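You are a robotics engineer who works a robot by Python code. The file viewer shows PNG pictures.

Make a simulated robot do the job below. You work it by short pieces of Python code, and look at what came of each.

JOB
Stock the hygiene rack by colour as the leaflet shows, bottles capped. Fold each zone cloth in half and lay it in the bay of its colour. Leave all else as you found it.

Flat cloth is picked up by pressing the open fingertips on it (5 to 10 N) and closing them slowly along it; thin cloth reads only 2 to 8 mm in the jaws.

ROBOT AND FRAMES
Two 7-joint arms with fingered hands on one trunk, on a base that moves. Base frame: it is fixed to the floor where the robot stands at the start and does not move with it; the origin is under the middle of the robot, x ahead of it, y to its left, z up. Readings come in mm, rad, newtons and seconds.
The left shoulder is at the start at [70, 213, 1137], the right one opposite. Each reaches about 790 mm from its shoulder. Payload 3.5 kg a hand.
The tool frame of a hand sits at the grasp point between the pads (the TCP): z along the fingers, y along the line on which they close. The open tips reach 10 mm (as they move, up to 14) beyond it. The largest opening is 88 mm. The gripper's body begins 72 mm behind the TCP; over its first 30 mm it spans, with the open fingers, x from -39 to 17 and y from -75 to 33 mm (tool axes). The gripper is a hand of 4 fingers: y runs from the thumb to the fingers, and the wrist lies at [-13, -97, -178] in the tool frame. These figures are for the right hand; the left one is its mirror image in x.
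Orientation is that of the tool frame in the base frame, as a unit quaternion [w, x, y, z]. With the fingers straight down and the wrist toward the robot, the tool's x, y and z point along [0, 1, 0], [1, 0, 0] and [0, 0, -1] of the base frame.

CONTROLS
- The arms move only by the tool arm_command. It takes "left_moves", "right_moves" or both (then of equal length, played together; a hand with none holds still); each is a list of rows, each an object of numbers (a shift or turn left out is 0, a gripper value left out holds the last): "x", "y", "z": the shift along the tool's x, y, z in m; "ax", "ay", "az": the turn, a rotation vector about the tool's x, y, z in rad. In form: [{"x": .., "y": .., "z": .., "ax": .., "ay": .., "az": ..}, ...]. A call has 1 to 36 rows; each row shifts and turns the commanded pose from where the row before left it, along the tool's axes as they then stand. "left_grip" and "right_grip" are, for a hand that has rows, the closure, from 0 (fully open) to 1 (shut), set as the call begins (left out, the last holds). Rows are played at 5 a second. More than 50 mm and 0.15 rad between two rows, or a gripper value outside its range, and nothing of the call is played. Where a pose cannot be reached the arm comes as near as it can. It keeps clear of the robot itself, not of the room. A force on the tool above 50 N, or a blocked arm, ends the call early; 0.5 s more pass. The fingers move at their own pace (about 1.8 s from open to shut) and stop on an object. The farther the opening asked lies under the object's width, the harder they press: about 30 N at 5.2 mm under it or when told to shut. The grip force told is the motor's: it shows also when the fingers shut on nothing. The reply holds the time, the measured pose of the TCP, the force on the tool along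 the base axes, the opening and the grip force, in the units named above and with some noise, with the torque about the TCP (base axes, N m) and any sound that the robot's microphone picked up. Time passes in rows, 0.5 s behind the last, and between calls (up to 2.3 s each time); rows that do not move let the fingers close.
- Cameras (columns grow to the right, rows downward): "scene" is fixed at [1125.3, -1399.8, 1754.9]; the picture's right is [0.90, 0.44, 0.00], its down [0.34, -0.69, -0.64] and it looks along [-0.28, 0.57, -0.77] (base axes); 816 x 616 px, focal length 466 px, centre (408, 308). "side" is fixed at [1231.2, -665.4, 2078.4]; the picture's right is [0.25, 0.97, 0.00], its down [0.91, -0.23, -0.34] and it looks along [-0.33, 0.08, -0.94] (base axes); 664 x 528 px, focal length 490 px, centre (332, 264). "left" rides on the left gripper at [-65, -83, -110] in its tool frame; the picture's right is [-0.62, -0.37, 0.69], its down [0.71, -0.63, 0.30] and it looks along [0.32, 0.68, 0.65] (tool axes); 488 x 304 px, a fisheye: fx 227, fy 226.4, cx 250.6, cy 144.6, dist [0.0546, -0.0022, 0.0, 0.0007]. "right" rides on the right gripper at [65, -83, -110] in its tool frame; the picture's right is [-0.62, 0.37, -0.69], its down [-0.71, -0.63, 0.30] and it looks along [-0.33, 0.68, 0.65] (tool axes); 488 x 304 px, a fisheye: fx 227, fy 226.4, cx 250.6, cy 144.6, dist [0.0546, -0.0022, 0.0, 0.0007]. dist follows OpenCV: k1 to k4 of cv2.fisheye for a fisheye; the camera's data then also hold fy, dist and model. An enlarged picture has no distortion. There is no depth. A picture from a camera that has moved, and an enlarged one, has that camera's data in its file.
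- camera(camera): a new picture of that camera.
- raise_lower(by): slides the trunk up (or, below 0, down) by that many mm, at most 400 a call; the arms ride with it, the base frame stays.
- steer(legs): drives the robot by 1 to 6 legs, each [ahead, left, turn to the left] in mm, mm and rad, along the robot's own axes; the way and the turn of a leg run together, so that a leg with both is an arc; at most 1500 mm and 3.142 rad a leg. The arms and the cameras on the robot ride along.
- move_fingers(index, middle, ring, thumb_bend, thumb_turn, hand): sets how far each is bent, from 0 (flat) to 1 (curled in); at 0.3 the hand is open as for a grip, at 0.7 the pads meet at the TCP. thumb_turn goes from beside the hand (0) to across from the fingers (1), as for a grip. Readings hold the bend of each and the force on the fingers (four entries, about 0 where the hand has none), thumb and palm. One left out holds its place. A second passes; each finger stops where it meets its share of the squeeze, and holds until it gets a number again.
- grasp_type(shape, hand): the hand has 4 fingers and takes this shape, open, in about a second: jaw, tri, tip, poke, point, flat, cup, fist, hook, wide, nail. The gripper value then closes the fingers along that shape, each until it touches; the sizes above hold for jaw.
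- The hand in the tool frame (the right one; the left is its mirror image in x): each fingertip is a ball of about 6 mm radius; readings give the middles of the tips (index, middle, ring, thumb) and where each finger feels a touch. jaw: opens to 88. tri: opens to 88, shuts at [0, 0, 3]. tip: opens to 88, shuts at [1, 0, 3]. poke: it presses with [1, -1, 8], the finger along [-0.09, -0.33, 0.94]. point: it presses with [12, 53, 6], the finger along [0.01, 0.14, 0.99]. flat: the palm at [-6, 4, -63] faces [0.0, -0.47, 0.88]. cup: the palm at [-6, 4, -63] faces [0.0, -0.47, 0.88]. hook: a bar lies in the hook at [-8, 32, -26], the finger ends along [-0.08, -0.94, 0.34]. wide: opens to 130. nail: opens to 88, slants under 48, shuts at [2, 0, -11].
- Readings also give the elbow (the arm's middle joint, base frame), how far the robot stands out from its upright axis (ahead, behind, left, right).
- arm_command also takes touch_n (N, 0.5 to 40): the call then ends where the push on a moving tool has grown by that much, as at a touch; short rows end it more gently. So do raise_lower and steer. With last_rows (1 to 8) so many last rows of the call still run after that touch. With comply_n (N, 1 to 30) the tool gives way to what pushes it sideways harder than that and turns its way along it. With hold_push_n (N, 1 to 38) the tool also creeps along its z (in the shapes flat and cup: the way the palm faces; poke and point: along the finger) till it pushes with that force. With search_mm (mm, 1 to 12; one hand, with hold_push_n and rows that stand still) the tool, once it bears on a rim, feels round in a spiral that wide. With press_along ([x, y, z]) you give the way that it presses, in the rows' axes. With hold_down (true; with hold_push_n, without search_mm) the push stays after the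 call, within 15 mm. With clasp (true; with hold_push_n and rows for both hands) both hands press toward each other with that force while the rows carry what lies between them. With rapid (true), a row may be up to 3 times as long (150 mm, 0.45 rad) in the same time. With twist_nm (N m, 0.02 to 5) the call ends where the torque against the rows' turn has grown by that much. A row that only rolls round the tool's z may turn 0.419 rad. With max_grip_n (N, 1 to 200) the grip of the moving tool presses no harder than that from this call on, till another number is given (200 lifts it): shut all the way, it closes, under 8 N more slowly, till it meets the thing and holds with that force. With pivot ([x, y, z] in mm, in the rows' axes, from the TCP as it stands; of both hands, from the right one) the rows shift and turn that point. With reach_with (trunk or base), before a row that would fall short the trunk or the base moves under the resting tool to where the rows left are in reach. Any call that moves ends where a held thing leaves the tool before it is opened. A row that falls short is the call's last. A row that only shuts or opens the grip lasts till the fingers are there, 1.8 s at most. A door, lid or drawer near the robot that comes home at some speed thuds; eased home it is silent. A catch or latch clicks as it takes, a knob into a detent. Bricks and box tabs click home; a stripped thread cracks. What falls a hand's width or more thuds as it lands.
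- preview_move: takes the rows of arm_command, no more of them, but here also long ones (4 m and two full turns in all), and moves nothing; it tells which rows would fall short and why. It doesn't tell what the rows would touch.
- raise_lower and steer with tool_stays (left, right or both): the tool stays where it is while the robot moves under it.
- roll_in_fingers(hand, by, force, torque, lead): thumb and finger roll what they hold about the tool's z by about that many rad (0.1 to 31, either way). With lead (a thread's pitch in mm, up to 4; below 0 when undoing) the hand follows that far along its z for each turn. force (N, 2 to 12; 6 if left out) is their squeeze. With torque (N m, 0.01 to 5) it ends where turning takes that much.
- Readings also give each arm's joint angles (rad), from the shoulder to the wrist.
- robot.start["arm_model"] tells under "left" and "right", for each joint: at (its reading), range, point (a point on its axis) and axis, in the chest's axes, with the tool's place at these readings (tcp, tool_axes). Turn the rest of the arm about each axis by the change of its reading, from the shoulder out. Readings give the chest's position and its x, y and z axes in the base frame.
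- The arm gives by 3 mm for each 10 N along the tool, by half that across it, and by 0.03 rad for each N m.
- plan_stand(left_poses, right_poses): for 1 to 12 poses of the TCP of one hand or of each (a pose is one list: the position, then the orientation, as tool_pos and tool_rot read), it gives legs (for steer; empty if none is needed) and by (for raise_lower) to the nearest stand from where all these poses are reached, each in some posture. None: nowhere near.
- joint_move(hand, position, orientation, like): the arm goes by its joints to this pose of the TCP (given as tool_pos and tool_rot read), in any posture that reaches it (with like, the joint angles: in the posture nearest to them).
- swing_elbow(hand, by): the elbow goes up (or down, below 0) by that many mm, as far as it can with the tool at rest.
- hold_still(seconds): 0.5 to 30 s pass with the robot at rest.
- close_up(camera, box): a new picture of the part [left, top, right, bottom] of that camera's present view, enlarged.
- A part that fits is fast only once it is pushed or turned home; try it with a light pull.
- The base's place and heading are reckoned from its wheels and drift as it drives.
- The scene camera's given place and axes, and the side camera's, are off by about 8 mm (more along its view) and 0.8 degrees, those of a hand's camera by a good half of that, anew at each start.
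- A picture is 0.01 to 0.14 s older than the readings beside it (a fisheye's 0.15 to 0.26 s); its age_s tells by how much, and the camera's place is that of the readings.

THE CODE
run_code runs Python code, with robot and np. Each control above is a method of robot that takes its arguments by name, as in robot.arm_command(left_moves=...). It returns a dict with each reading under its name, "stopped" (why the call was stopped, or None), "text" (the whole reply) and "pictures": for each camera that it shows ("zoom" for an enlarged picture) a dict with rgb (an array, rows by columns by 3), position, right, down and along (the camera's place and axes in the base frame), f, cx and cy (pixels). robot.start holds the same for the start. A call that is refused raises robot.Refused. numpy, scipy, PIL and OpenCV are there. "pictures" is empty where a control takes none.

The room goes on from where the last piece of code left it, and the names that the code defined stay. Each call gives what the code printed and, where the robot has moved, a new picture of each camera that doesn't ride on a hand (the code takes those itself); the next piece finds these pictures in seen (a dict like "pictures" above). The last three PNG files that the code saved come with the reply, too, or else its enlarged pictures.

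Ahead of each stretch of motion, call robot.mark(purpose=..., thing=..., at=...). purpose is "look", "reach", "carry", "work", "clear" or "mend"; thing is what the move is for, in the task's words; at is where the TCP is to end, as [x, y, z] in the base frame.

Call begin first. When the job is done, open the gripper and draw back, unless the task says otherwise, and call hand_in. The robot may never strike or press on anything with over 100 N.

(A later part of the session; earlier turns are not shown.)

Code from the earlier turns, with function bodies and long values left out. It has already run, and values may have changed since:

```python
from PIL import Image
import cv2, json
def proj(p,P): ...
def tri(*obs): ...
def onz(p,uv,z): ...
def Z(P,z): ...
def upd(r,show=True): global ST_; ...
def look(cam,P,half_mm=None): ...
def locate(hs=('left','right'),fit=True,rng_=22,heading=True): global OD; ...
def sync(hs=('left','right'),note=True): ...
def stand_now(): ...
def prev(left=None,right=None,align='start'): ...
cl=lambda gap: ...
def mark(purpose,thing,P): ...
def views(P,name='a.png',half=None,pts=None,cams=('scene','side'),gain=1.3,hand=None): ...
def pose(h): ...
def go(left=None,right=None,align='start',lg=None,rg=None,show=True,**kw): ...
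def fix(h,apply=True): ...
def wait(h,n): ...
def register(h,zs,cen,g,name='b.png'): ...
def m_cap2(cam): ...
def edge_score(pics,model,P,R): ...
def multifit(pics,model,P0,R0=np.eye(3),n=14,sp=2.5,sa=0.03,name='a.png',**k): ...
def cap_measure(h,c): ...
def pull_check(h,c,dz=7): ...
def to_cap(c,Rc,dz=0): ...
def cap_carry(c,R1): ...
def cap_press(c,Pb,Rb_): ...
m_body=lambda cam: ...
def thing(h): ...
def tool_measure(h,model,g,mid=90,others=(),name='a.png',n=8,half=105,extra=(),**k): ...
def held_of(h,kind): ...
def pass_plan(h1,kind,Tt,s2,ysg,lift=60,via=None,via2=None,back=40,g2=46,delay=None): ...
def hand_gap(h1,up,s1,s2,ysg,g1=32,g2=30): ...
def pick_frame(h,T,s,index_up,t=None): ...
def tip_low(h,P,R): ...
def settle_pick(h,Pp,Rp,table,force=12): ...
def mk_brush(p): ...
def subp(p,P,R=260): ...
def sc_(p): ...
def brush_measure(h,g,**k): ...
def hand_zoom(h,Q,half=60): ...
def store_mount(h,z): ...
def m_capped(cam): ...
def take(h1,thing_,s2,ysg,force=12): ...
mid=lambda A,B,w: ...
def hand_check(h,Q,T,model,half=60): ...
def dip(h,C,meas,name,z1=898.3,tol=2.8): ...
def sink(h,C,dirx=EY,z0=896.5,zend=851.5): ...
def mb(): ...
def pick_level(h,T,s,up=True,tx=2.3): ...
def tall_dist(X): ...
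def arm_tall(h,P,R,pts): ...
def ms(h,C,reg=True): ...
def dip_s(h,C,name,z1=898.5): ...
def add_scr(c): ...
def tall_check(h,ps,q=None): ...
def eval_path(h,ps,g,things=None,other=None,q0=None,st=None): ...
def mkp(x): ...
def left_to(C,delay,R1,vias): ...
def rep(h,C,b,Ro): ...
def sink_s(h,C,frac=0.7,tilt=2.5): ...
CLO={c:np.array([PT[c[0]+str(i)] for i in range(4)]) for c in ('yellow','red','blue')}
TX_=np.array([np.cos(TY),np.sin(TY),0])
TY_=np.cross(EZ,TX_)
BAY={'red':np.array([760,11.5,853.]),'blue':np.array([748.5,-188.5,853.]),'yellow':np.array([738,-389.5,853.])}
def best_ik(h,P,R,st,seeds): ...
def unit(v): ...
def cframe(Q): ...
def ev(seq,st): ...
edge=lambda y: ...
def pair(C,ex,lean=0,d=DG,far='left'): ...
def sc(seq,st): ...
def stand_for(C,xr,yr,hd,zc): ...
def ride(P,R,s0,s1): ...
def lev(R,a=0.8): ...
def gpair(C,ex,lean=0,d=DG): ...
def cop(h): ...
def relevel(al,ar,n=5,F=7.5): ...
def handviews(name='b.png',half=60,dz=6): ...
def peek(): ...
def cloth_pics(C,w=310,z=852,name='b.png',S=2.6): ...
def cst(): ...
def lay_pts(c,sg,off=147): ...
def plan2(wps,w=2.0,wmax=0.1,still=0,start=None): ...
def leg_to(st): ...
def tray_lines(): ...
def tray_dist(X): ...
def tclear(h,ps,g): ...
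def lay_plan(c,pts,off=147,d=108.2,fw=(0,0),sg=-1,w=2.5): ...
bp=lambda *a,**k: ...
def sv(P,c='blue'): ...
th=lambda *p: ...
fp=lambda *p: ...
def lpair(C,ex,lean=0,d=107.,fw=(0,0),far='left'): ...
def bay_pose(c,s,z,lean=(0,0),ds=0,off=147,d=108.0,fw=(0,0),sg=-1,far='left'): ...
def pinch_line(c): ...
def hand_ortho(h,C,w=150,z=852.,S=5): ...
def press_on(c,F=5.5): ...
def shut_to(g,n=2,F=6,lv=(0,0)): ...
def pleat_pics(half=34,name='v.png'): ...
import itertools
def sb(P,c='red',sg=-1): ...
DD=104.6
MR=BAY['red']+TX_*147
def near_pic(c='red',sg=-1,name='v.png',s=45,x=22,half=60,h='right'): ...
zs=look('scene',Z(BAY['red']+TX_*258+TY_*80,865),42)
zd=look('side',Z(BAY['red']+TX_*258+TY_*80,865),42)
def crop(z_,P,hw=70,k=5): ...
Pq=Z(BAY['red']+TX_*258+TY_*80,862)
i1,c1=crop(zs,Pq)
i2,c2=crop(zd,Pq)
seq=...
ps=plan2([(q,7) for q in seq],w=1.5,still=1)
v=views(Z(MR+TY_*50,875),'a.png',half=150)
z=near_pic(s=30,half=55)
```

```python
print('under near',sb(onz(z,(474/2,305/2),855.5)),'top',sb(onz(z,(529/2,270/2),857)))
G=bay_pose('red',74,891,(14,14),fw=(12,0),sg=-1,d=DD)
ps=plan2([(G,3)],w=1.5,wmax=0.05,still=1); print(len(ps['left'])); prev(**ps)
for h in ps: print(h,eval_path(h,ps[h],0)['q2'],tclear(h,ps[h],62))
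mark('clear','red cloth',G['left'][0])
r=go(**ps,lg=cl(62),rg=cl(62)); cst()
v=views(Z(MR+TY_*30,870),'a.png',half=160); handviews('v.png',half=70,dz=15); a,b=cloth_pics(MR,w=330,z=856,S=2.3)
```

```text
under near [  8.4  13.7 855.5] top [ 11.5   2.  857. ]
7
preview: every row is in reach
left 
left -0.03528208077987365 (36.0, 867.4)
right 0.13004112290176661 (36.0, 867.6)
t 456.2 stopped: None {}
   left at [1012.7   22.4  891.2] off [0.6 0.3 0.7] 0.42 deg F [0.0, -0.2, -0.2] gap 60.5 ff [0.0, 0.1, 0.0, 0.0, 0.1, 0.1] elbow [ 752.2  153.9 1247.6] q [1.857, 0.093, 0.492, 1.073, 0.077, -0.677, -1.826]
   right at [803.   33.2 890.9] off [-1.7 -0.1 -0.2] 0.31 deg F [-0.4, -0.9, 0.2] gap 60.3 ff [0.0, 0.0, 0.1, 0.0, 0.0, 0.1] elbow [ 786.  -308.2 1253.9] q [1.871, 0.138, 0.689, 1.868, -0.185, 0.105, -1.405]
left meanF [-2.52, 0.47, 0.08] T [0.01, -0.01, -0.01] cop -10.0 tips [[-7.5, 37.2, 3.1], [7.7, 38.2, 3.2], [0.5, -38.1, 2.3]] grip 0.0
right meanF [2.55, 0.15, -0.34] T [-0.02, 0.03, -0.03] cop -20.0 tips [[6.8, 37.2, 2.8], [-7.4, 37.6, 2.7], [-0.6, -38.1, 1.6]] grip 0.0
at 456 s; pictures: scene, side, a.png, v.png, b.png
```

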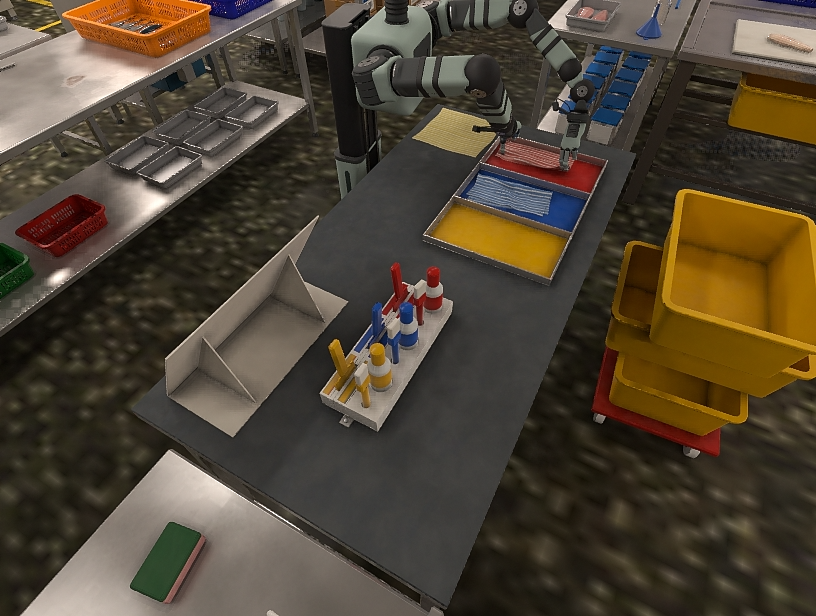

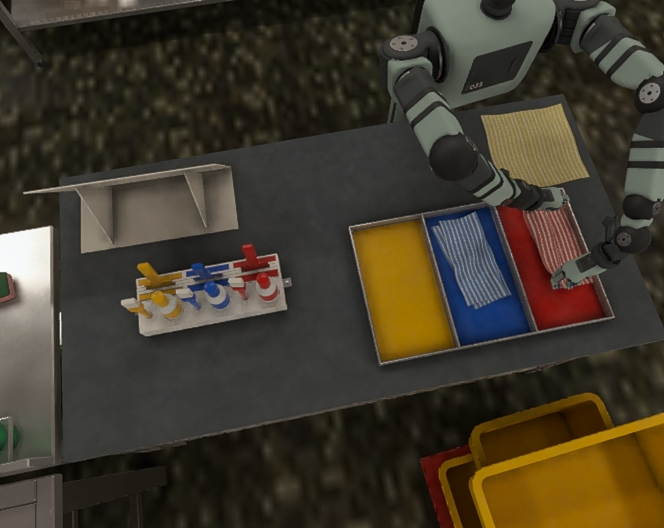

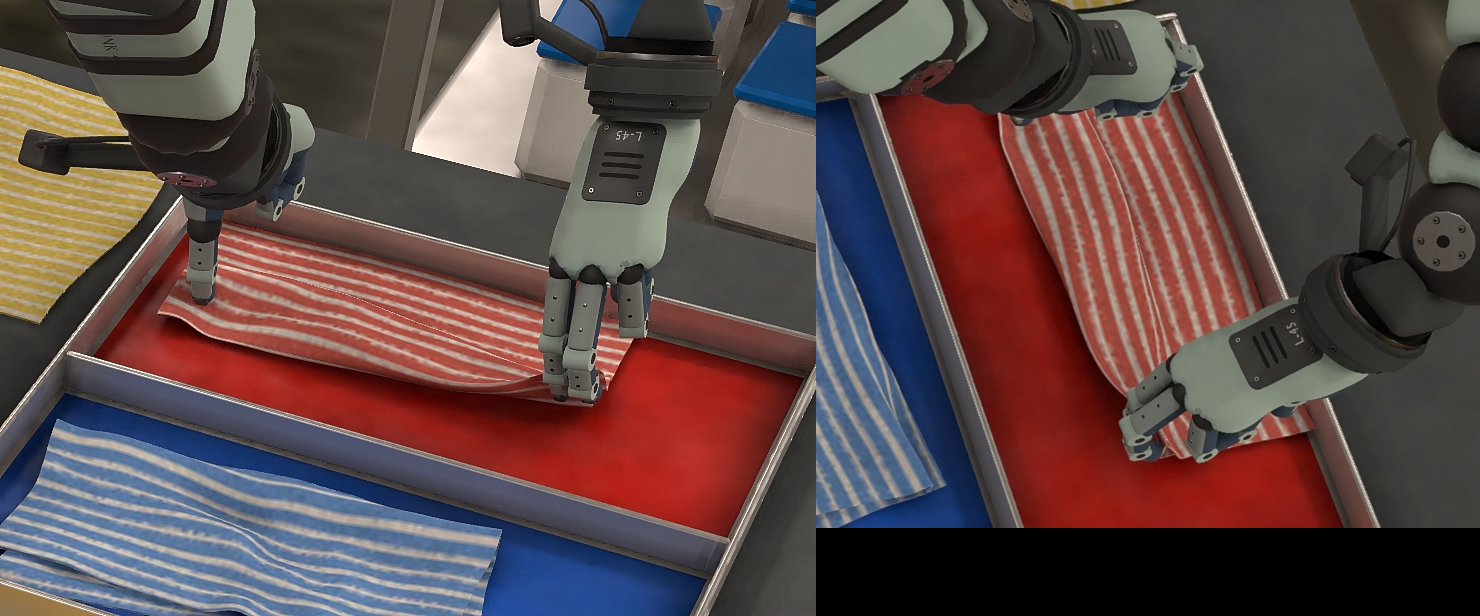

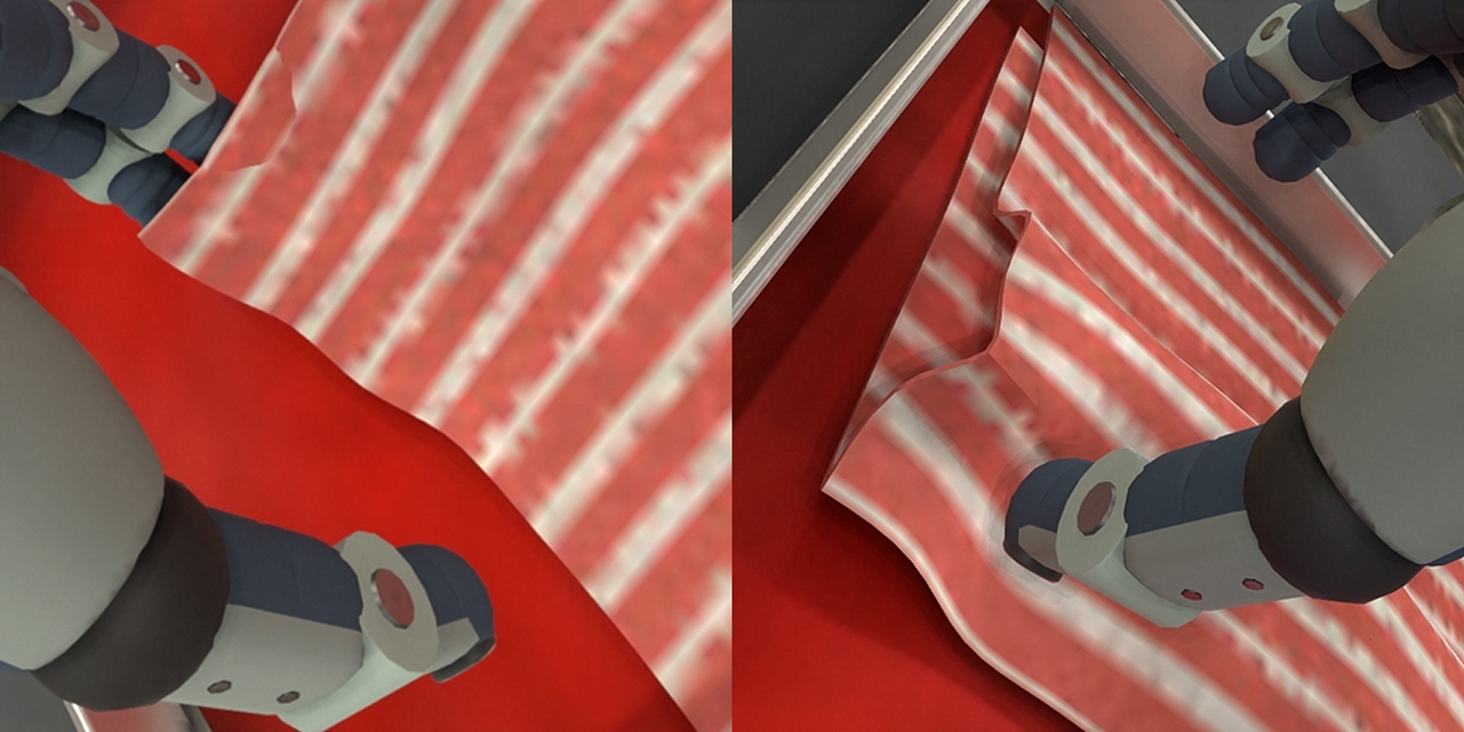

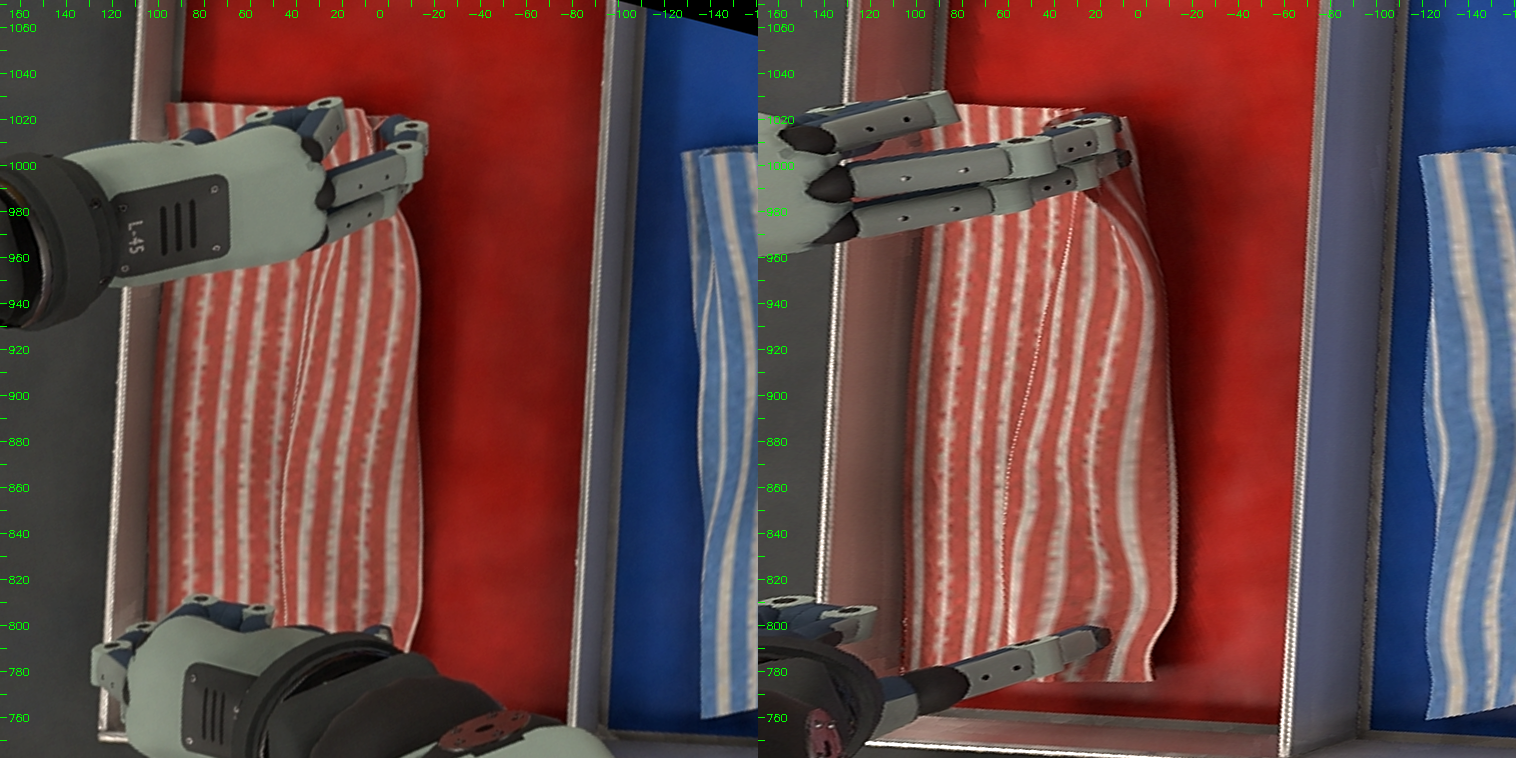

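```python
A1=bay_pose('red',104,894,(12,12),fw=(12,0),sg=-1,d=DD); B1=bay_pose('red',82,912,(10,10),fw=(12,0),sg=-1,d=DD)
A2=bay_pose('red',116,935,(6,6),fw=(12,0),sg=-1,d=DD); B2=bay_pose('red',92,945,(4,4),fw=(12,0),sg=-1,d=DD)
ps=plan2([({'left':A1['left'],'right':B1['right']},9),({'left':A2['left'],'right':B2['right']},13)],w=1.5,still=0); print(len(ps['left'])); prev(**ps)
for h in ps: print(h,eval_path(h,ps[h],62)['q2'],tclear(h,ps[h],62))
mark('clear','red cloth',A2['left'][0])
r=go(**ps)
v=views(Z(MR+TY_*30,870),'a.png',half=160); handviews('v.png',half=80,dz=70); a,b=cloth_pics(MR,w=330,z=856,S=2.3)
```

```text
9
preview: every row is in reach
left 
left 0.057944110964720845 (39.6, 873.9)
right 0.11540922964810348 (35.8, 875.7)
t 458.7 stopped: None {}
   left at [1010.4  -19.7  935. ] off [ 0.4 -0.3  0. ] 0.22 deg F [0.7, 0.5, -0.4] gap 60.5 ff [0.0, 0.0, 0.1, 0.0, 0.0, 0.1] elbow [ 747.2  160.5 1263.4] q [1.904, 0.12, 0.588, 1.105, 0.03, -0.712, -1.751]
   right at [802.8  15.  944.8] off [ 0.3 -0.8 -0.6] 0.22 deg F [-0.1, -0.1, -0.8] gap 60.3 ff [0.0, 0.1, 0.0, 0.1, 0.0, 0.0] elbow [ 757.7 -300.6 1326. ] q [2.124, 0.106, 0.742, 1.939, 0.009, -0.024, -1.182]
at 459 s; pictures: scene, side, a.png, v.png, b.png
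```

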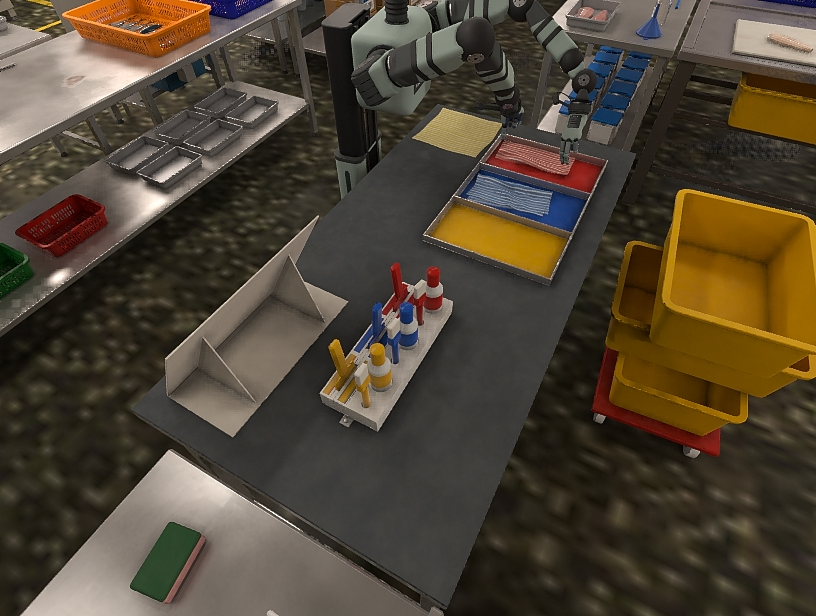

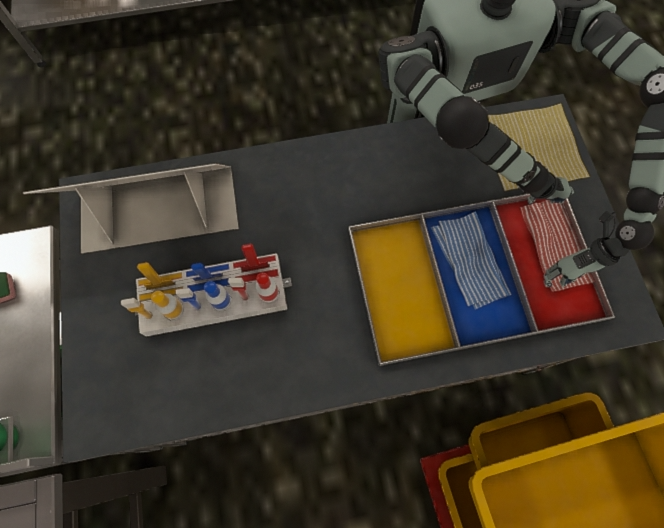

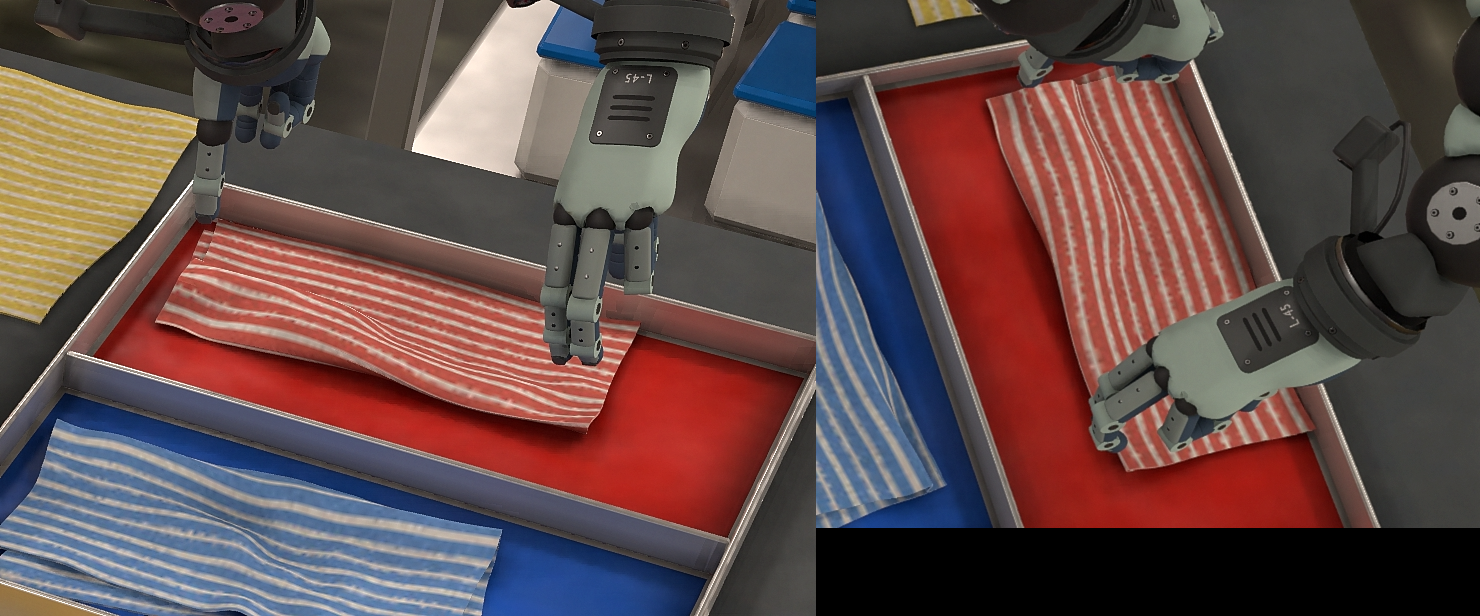

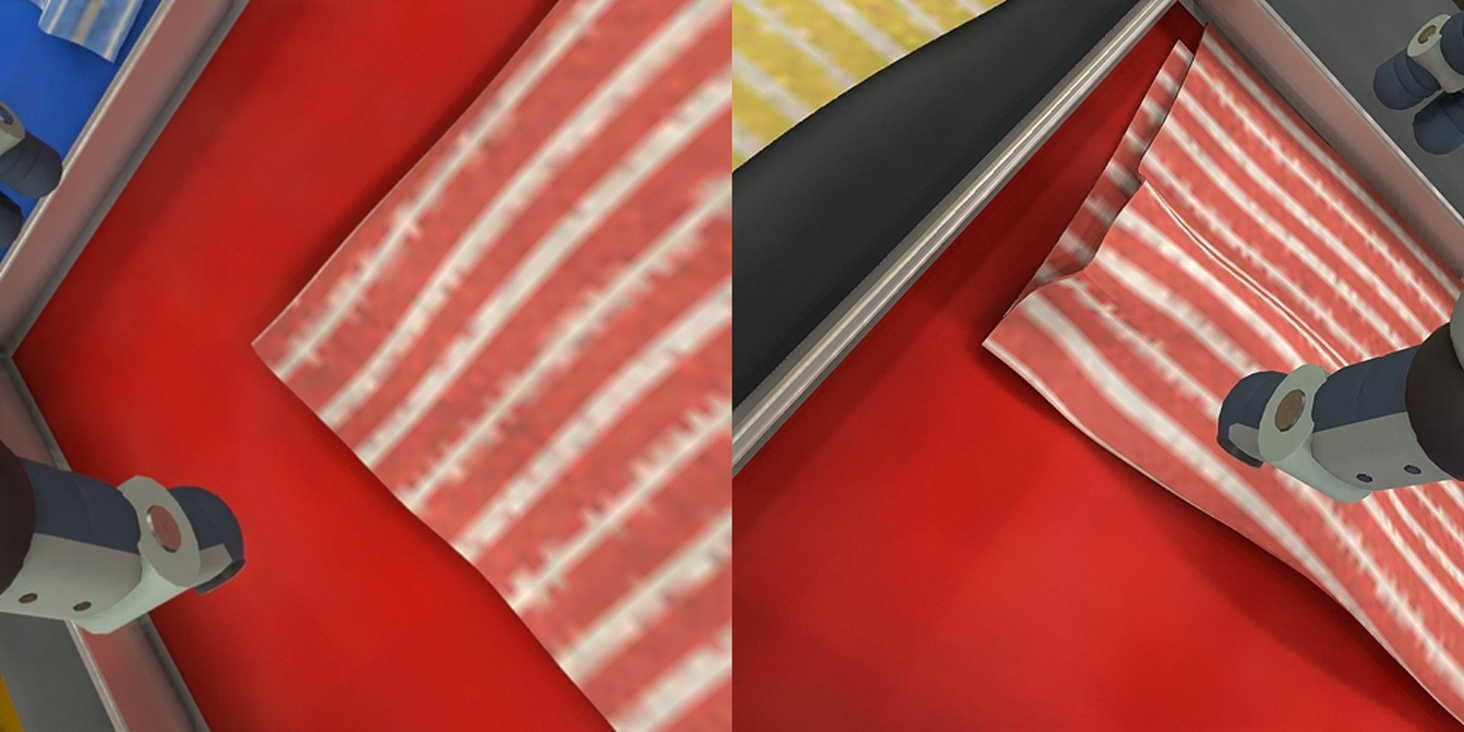

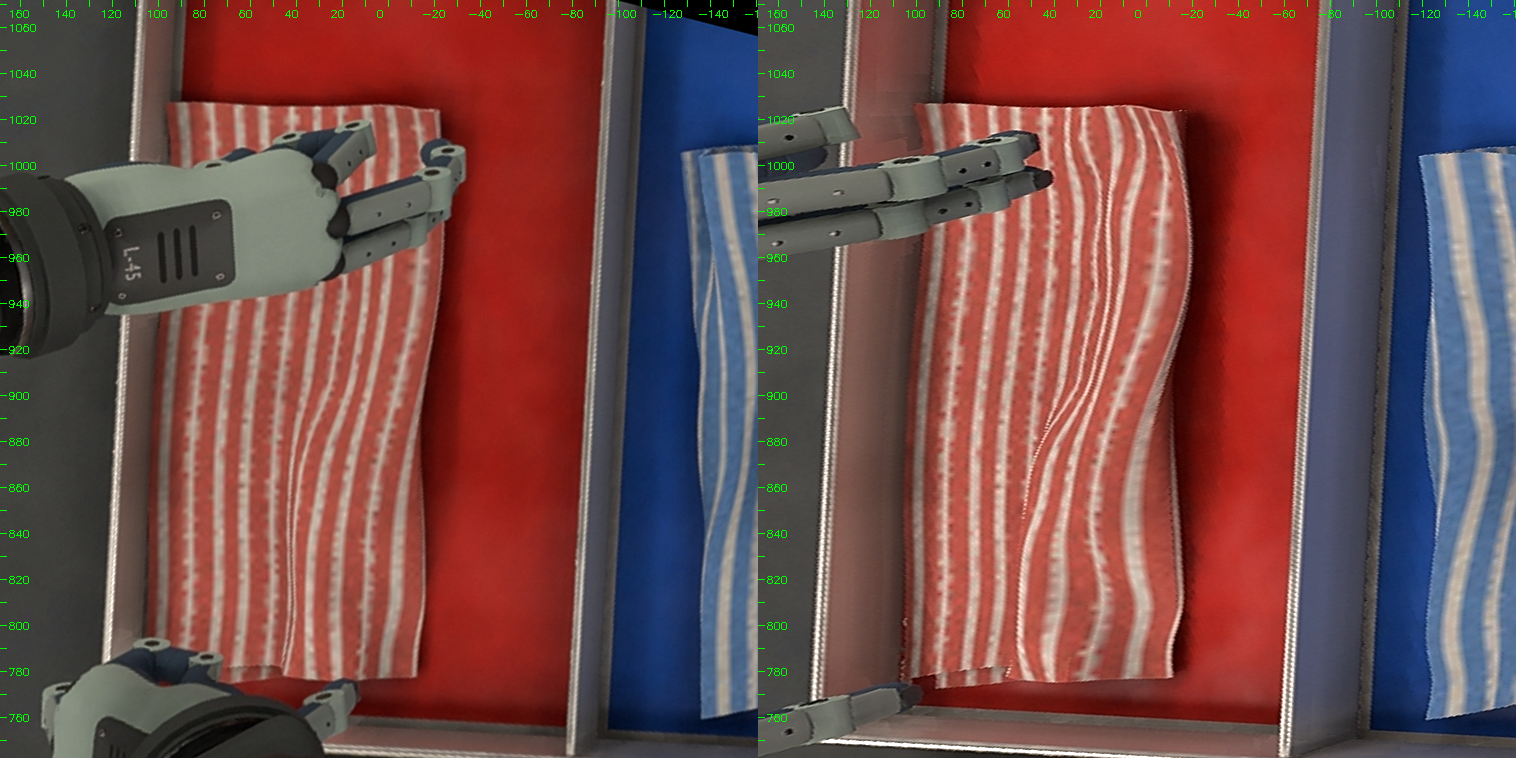

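```python
Cy,ey_x,ey_y=pinch_line('yellow'); print(Cy,CLO['yellow'],np.degrees(np.arctan2(*cframe(CLO['yellow'])[1][[1,0]])))
a,b=cloth_pics(Cy,w=320,S=2.4)
LPY=[(-48,1035,0),(-45,975,6),(-36,962,9),(20,952,15),(78,919,23),(125,890,25)]
res=[]
for y,hd,fw,off in itertools.product((-480,-440,-400,-360,-320),(-0.4,-0.27,-0.15,0,0.1),(0,8,14),(147,)):
    st=(edge(y)-12,y,hd,1190)
    seq=[bay_pose('yellow',s,z_,(l,l),fw=(fw,0),sg=1,d=DD,off=off) for s,z_,l in LPY[1:]]
    m,det=sc(seq,st); res.append((round(float(m),3),np.round(st,2).tolist(),fw,np.array(det).tolist()))
res.sort(key=lambda a:-a[0])
for r_ in res[:14]: print(r_)
```

```text
[602.7 100.3 852.2] [[482.7 237.2 852.2]
 [734.9 215.9 852.2]
 [717.  -32.8 851.6]
 [464.6 -12.2 852.6]] -4.753620983678305
(0.263, [405.55, -360.0, -0.15, 1190.0], 14, [[0.07, 1.08], [-0.04, 1.72]])
(0.262, [405.55, -360.0, -0.15, 1190.0], 8, [[0.02, 0.94], [-0.04, 1.72]])
(0.236, [407.71, -320.0, -0.27, 1190.0], 8, [[0.1, 1.01], [-0.06, 1.7]])
(0.236, [407.71, -320.0, -0.27, 1190.0], 14, [[0.14, 1.13], [-0.06, 1.7]])
(0.231, [403.39, -400.0, 0.0, 1190.0], 14, [[-0.07, 0.94], [0.02, 1.76]])
(0.223, [407.71, -320.0, -0.15, 1190.0], 14, [[-0.08, 0.91], [0.09, 1.82]])
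(0.196, [401.23, -440.0, 0.0, 1190.0], 8, [[-0.01, 0.91], [-0.1, 1.62]])
(0.196, [401.23, -440.0, 0.0, 1190.0], 14, [[0.06, 1.07], [-0.1, 1.62]])
(0.193, [399.07, -480.0, 0.1, 1190.0], 14, [[-0.01, 0.88], [-0.11, 1.58]])
(0.172, [401.23, -440.0, 0.1, 1190.0], 14, [[-0.13, 0.87], [0.02, 1.73]])
(0.171, [407.71, -320.0, -0.27, 1190.0], 0, [[0.02, 0.79], [-0.06, 1.7]])
(0.156, [403.39, -400.0, 0.0, 1190.0], 8, [[-0.14, 0.76], [0.02, 1.76]])
(0.137, [403.39, -400.0, -0.15, 1190.0], 0, [[0.07, 0.87], [-0.16, 1.6]])
(0.137, [403.39, -400.0, -0.15, 1190.0], 8, [[0.15, 1.08], [-0.16, 1.6]])
at 459 s; pictures: b.png
```

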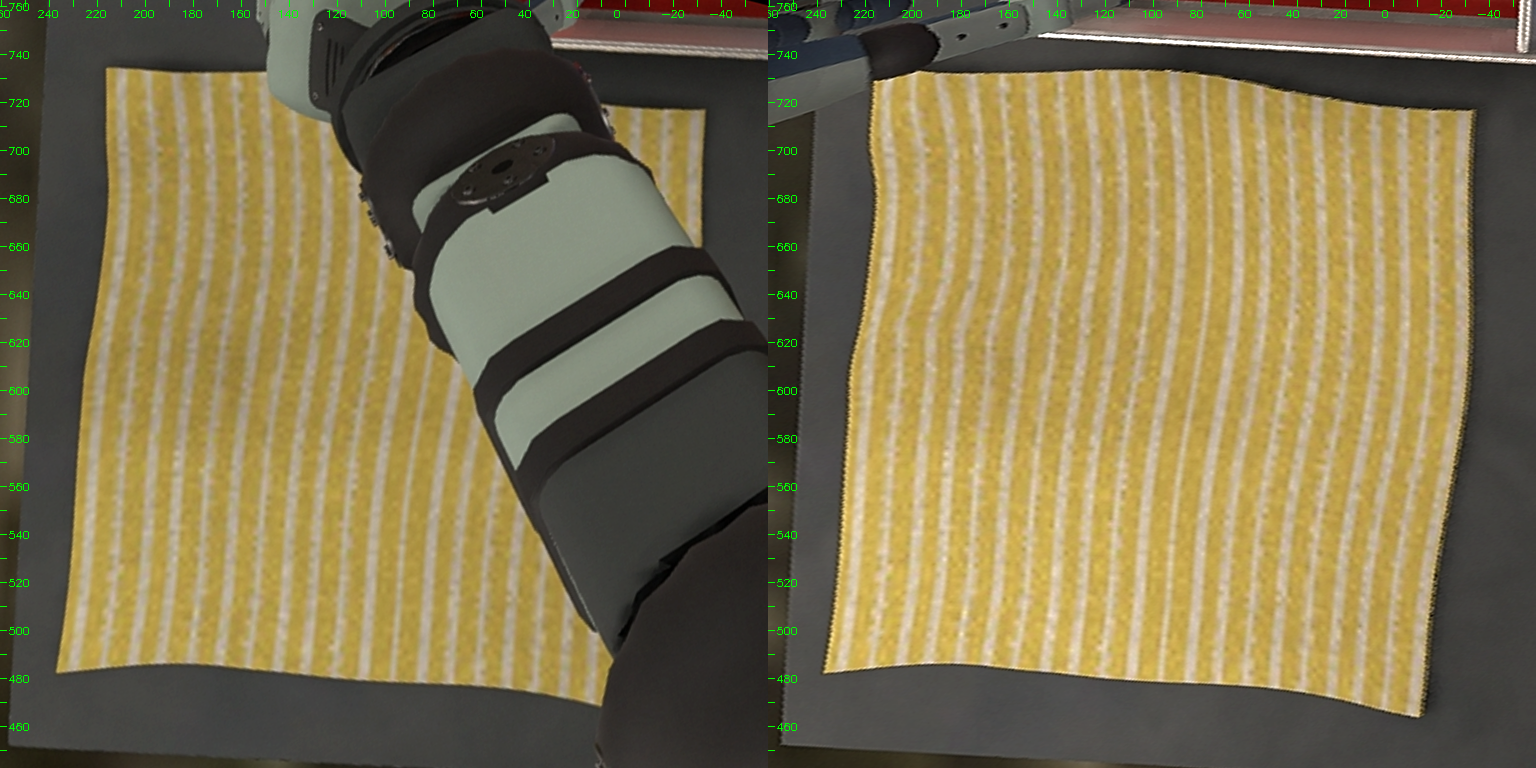

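```python
Pn=np.array([497.0,98.0,0]); Pf=np.array([713.3,80.0,0]); CY=(Pn+Pf)/2; EY=unit(Pf-Pn); DY=np.linalg.norm(Pf-Pn)/2
GY=lpair(Z(CY,865.5),EY,d=DY); 
for xr,yr in ((465,78),(465,60),(480,60),(480,78),(490,65)):
    st=stand_for(CY,xr,yr,0.0,1190); print(xr,yr,sc([lpair(Z(CY,900),EY,d=DY),GY,lpair(Z(CY,1040),EY,d=DY,fw=(6,0))],st),{h:ride(*pose(h),stand_now(),st)[0]-GY[h][0] for h in GY})
for h in GY: print(h,tclear(h,[GY[h]],66))
```

```text
465 78 (np.float64(0.2467619158991372), [(np.float64(0.24), np.float64(0.91)), (np.float64(0.24), np.float64(1.91))]) {'left': array([ 26.7, -35.9,  70.6]), 'right': array([38.8, -2.6, 80.4])}
465 60 (np.float64(0.2357418806639294), [(np.float64(0.2), np.float64(0.89)), (np.float64(0.3), np.float64(1.95))]) {'left': array([ 26.7, -17.9,  70.6]), 'right': array([38.8, 15.4, 80.4])}
480 60 (np.float64(0.13965866884062986), [(np.float64(0.13), np.float64(0.73)), (np.float64(0.29), np.float64(1.89))]) {'left': array([ 11.7, -17.9,  70.6]), 'right': array([23.8, 15.4, 80.4])}
480 78 (np.float64(0.15334613109131973), [(np.float64(0.17), np.float64(0.76)), (np.float64(0.24), np.float64(1.85))]) {'left': array([ 11.7, -35.9,  70.6]), 'right': array([23.8, -2.6, 80.4])}
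490 65 (np.float64(0.06437123149722003), [(np.float64(0.09), np.float64(0.61)), (np.float64(0.27), np.float64(1.85))]) {'left': array([  1.7, -22.9,  70.6]), 'right': array([13.8, 10.4, 80.4])}
left (24.5, 856.6)
right (229.0, 856.7)
at 459 s; pictures: none, as the robot has not moved
```

```python
STP=stand_for(CY,465,64,0.0,stand_now()[3]); L=leg_to(STP); print(STP,L)
mark('reach','yellow cloth',ride(*pose('left'),stand_now(),STP)[0])
r=upd(robot.steer(legs=[L])); sync()
HB={h:np.zeros(3) for h in ('left','right')}
locate(); locate(rng_=12); fix('left'); fix('right')
print(stand_now(),pose('left')[0],pose('right')[0])
a,b=cloth_pics(MR,w=330,z=856,S=2.3); handviews('v.png',half=90,dz=80)
```

```text
(np.float64(140.14999999999998), np.float64(25.0), 0.0, np.float64(1188.9003929467344)) [-269.80025688967163, 136.89958812537895, -0.08037179983670205]
t 461.3 stopped: None
  l [735.0, 51.3, 934.2] F [-0.3, 0.3, 0.2] gap 60.5 grip 0.0 ff [0.0, 0.0, 0.0, 0.0, 0.1, 0.0] q [1.906, 0.122, 0.588, 1.108, 0.03, -0.71, -1.751]
  r [531.5, 104.0, 944.5] F [0.5, -0.5, -1.0] gap 60.3 grip 0.1 ff [0.1, 0.1, 0.0, 0.1, 0.0, 0.0] q [2.122, 0.106, 0.742, 1.937, 0.009, -0.024, -1.182]
left [('side', 0.95, np.float64(0.79)), ('scene', 0.93, np.float64(0.83))] seen-expected [ 1.2 -3.  -0.1] gap 0.06
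right [('side', 0.79, np.float64(0.31))] one view, level shift [ 1.  -5.5  0. ]
OD [17.  -0.3  0.7 14.2] res px [-0.1  0.   0.2  0.1  0.1 -0.2]
left [('side', 0.96, np.float64(0.8)), ('scene', 0.92, np.float64(0.83))] seen-expected [-0. -0. -0.] gap 0.0
right [('side', 0.76, np.float64(0.31))] one view, level shift [-0.1 -0.1  0. ]
OD [17.5 -0.4  0.7 14.8] res px [-0.  -0.1 -0.  -0.   0.   0.1]
left plate [('side', 0.96), ('scene', 0.92)] seen-expected [-0. -0. -0.] total bias [-0. -0. -0.]
right plate [('side', 0.77)] seen-expected [-0.1 -0.   0.1] total bias [-0.1 -0.   0.1]
(np.float64(139.2346149485931), np.float64(15.08136953132216), np.float64(0.012792116452129187), np.float64(1188.1323508268736)) [739.3  53.3 935.2] [534.4 104.  945.7]
at 461 s; pictures: scene, side, b.png, v.png
```

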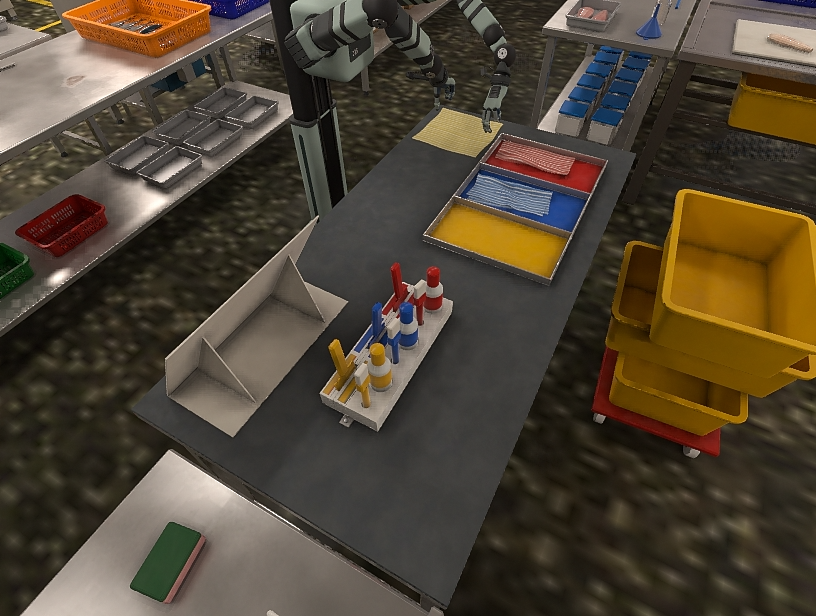

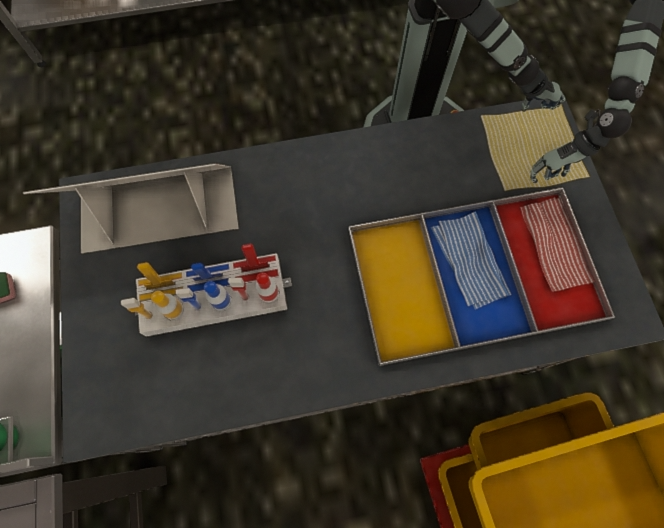

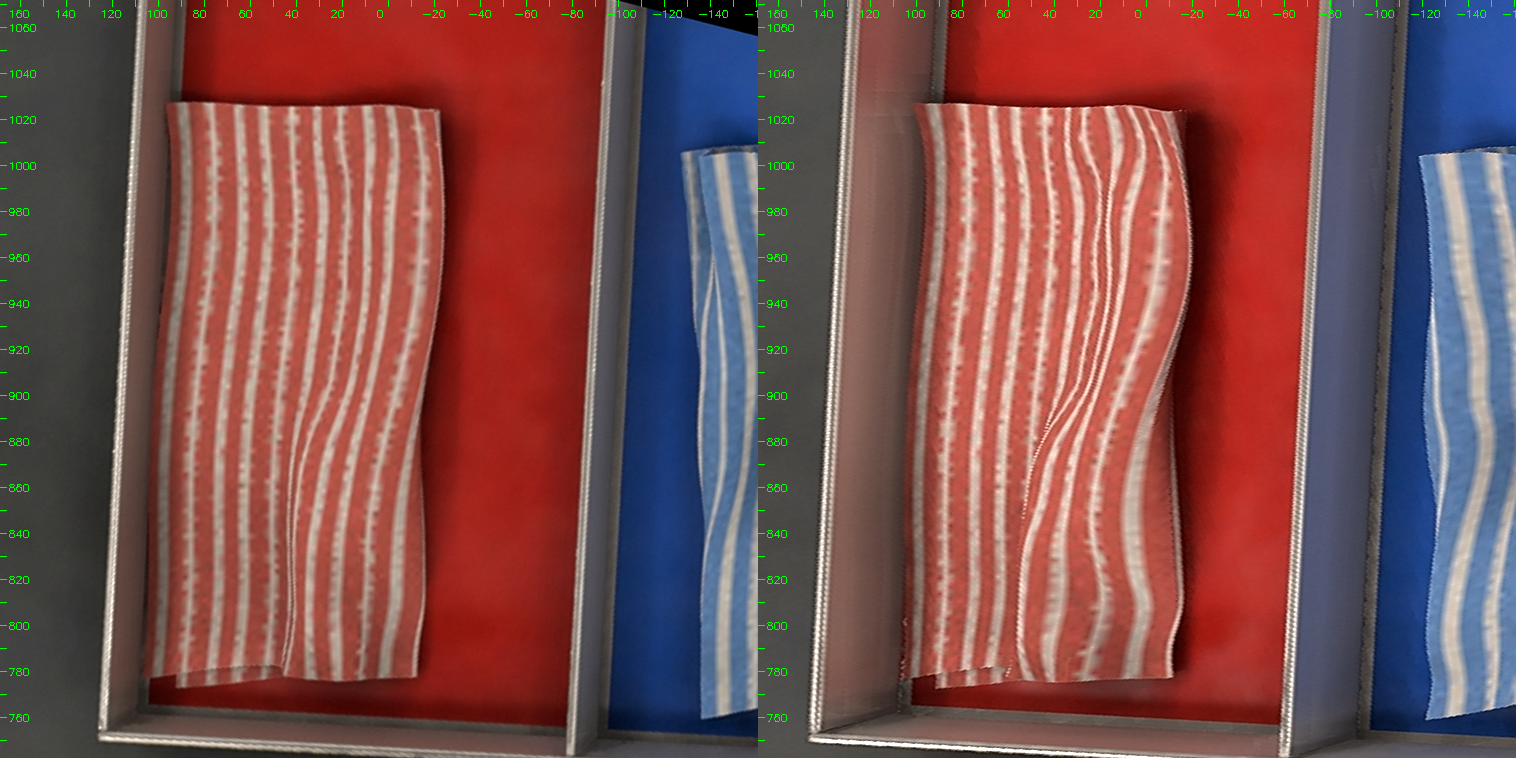

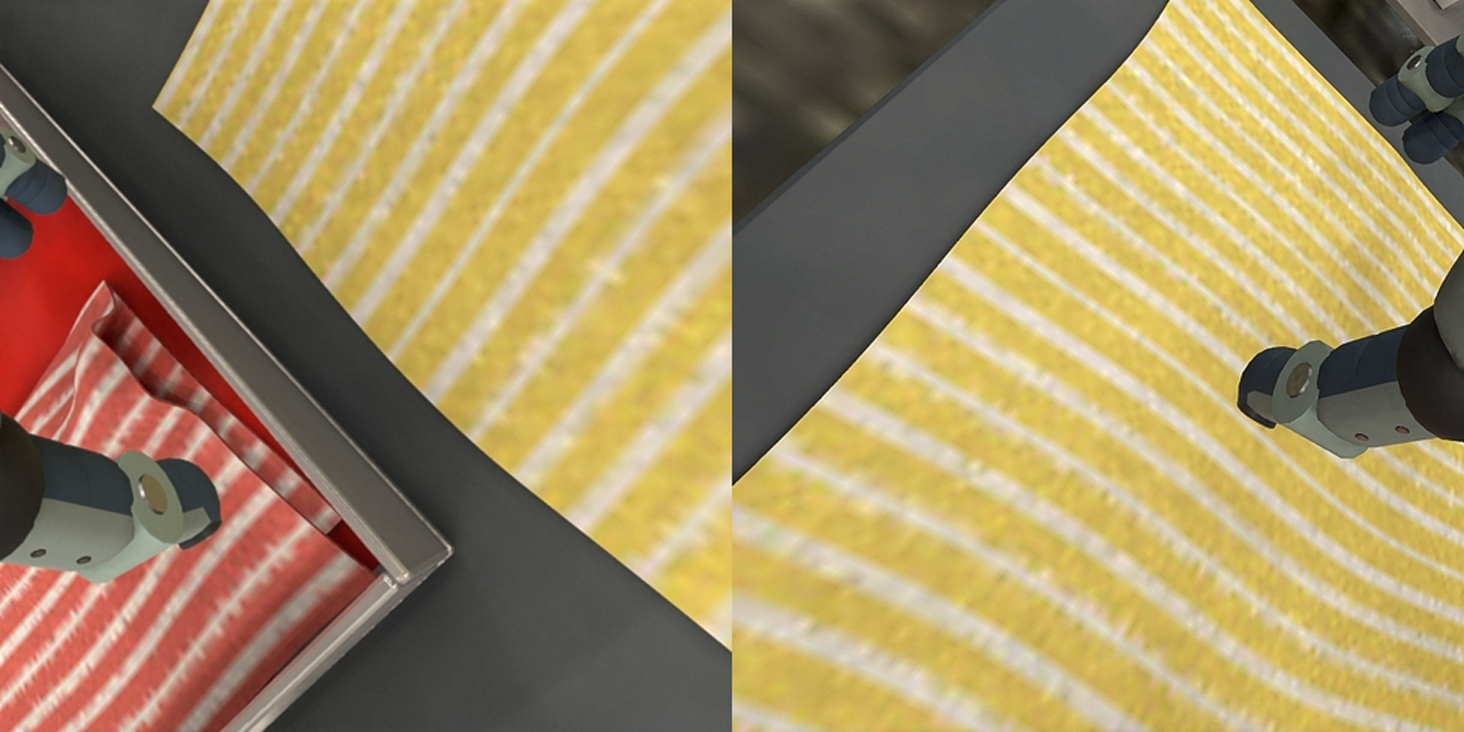

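```python
GA=lpair(Z(CY,888),EY,d=DY)
ps=plan2([(GA,20),(GY,10)],w=1.5); print(len(ps['left'])); prev(**ps)
print(tclear('left',ps['left'],66))
mark('reach','yellow cloth',Z(GY['left'][0],861)); r=go(**ps,lg=cl(66),rg=cl(66))
if r['stopped'] is None:
    r=go(left=wait('left',6),right=wait('right',6),hold_push_n=5.5); cst()
pleat_pics(48); a,b=cloth_pics(CY,w=320,S=2.4)
```

```text
8
preview: every row is in reach
left 
(24.5, 856.6)
t 463.6 stopped: None {}
   left at [713.2  80.2 865.4] off [-0.2  0.6 -0.2] 0.11 deg F [-0.1, 0.3, -0.6] gap 63.6 ff [0.1, 0.0, 0.1, 0.0, 0.0, 0.0] elbow [ 496.1  269.9 1199.1] q [1.691, 0.182, 0.611, 0.956, -0.028, -0.869, -1.705]
   right at [496.7  98.1 865.1] off [-0.8  0.3 -1.1] 0.27 deg F [0.2, -0.1, 0.5] gap 64.1 ff [0.1, 0.0, 0.1, 0.0, 0.0, 0.0] elbow [ 485.5 -176.1 1279.5] q [1.96, 0.002, 0.665, 1.943, -0.01, 0.119, -1.262]
t 465.3 stopped: None {}
   left at [713.8  80.4 861.8] off [ 0.5  0.2 -3.6] 0.38 deg F [-0.1, 0.0, 6.2] gap 66.8 ff [0.1, 0.1, 0.0, 0.0, 0.0, 0.0] elbow [ 496.8  269.4 1195.7] q [1.672, 0.178, 0.611, 0.935, -0.037, -0.873, -1.709]
   right at [496.1  98.6 861.2] off [-0.6  0.5 -3.9] 0.06 deg F [0.1, 0.0, 5.6] gap 68.0 ff [0.0, 0.0, 0.0, 0.0, 0.0, 0.0] elbow [ 486.8 -173.9 1276.6] q [1.948, -0.003, 0.66, 1.932, -0.014, 0.12, -1.265]
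left meanF [0.05, 0.02, 3.69] T [-0.02, 0.0, 0.02] cop 5.4 tips [[-6.4, 39.3, 4.2], [6.9, 38.2, 3.6], [0.6, -39.3, 3.2]] grip 0.1
right meanF [0.31, 0.14, 4.16] T [-0.14, 0.04, -0.01] cop -33.7 tips [[7.0, 39.1, 3.0], [-8.0, 38.0, 3.5], [0.8, -40.3, 3.8]] grip 0.0
at 465 s; pictures: scene, side, v.png, b.png
```

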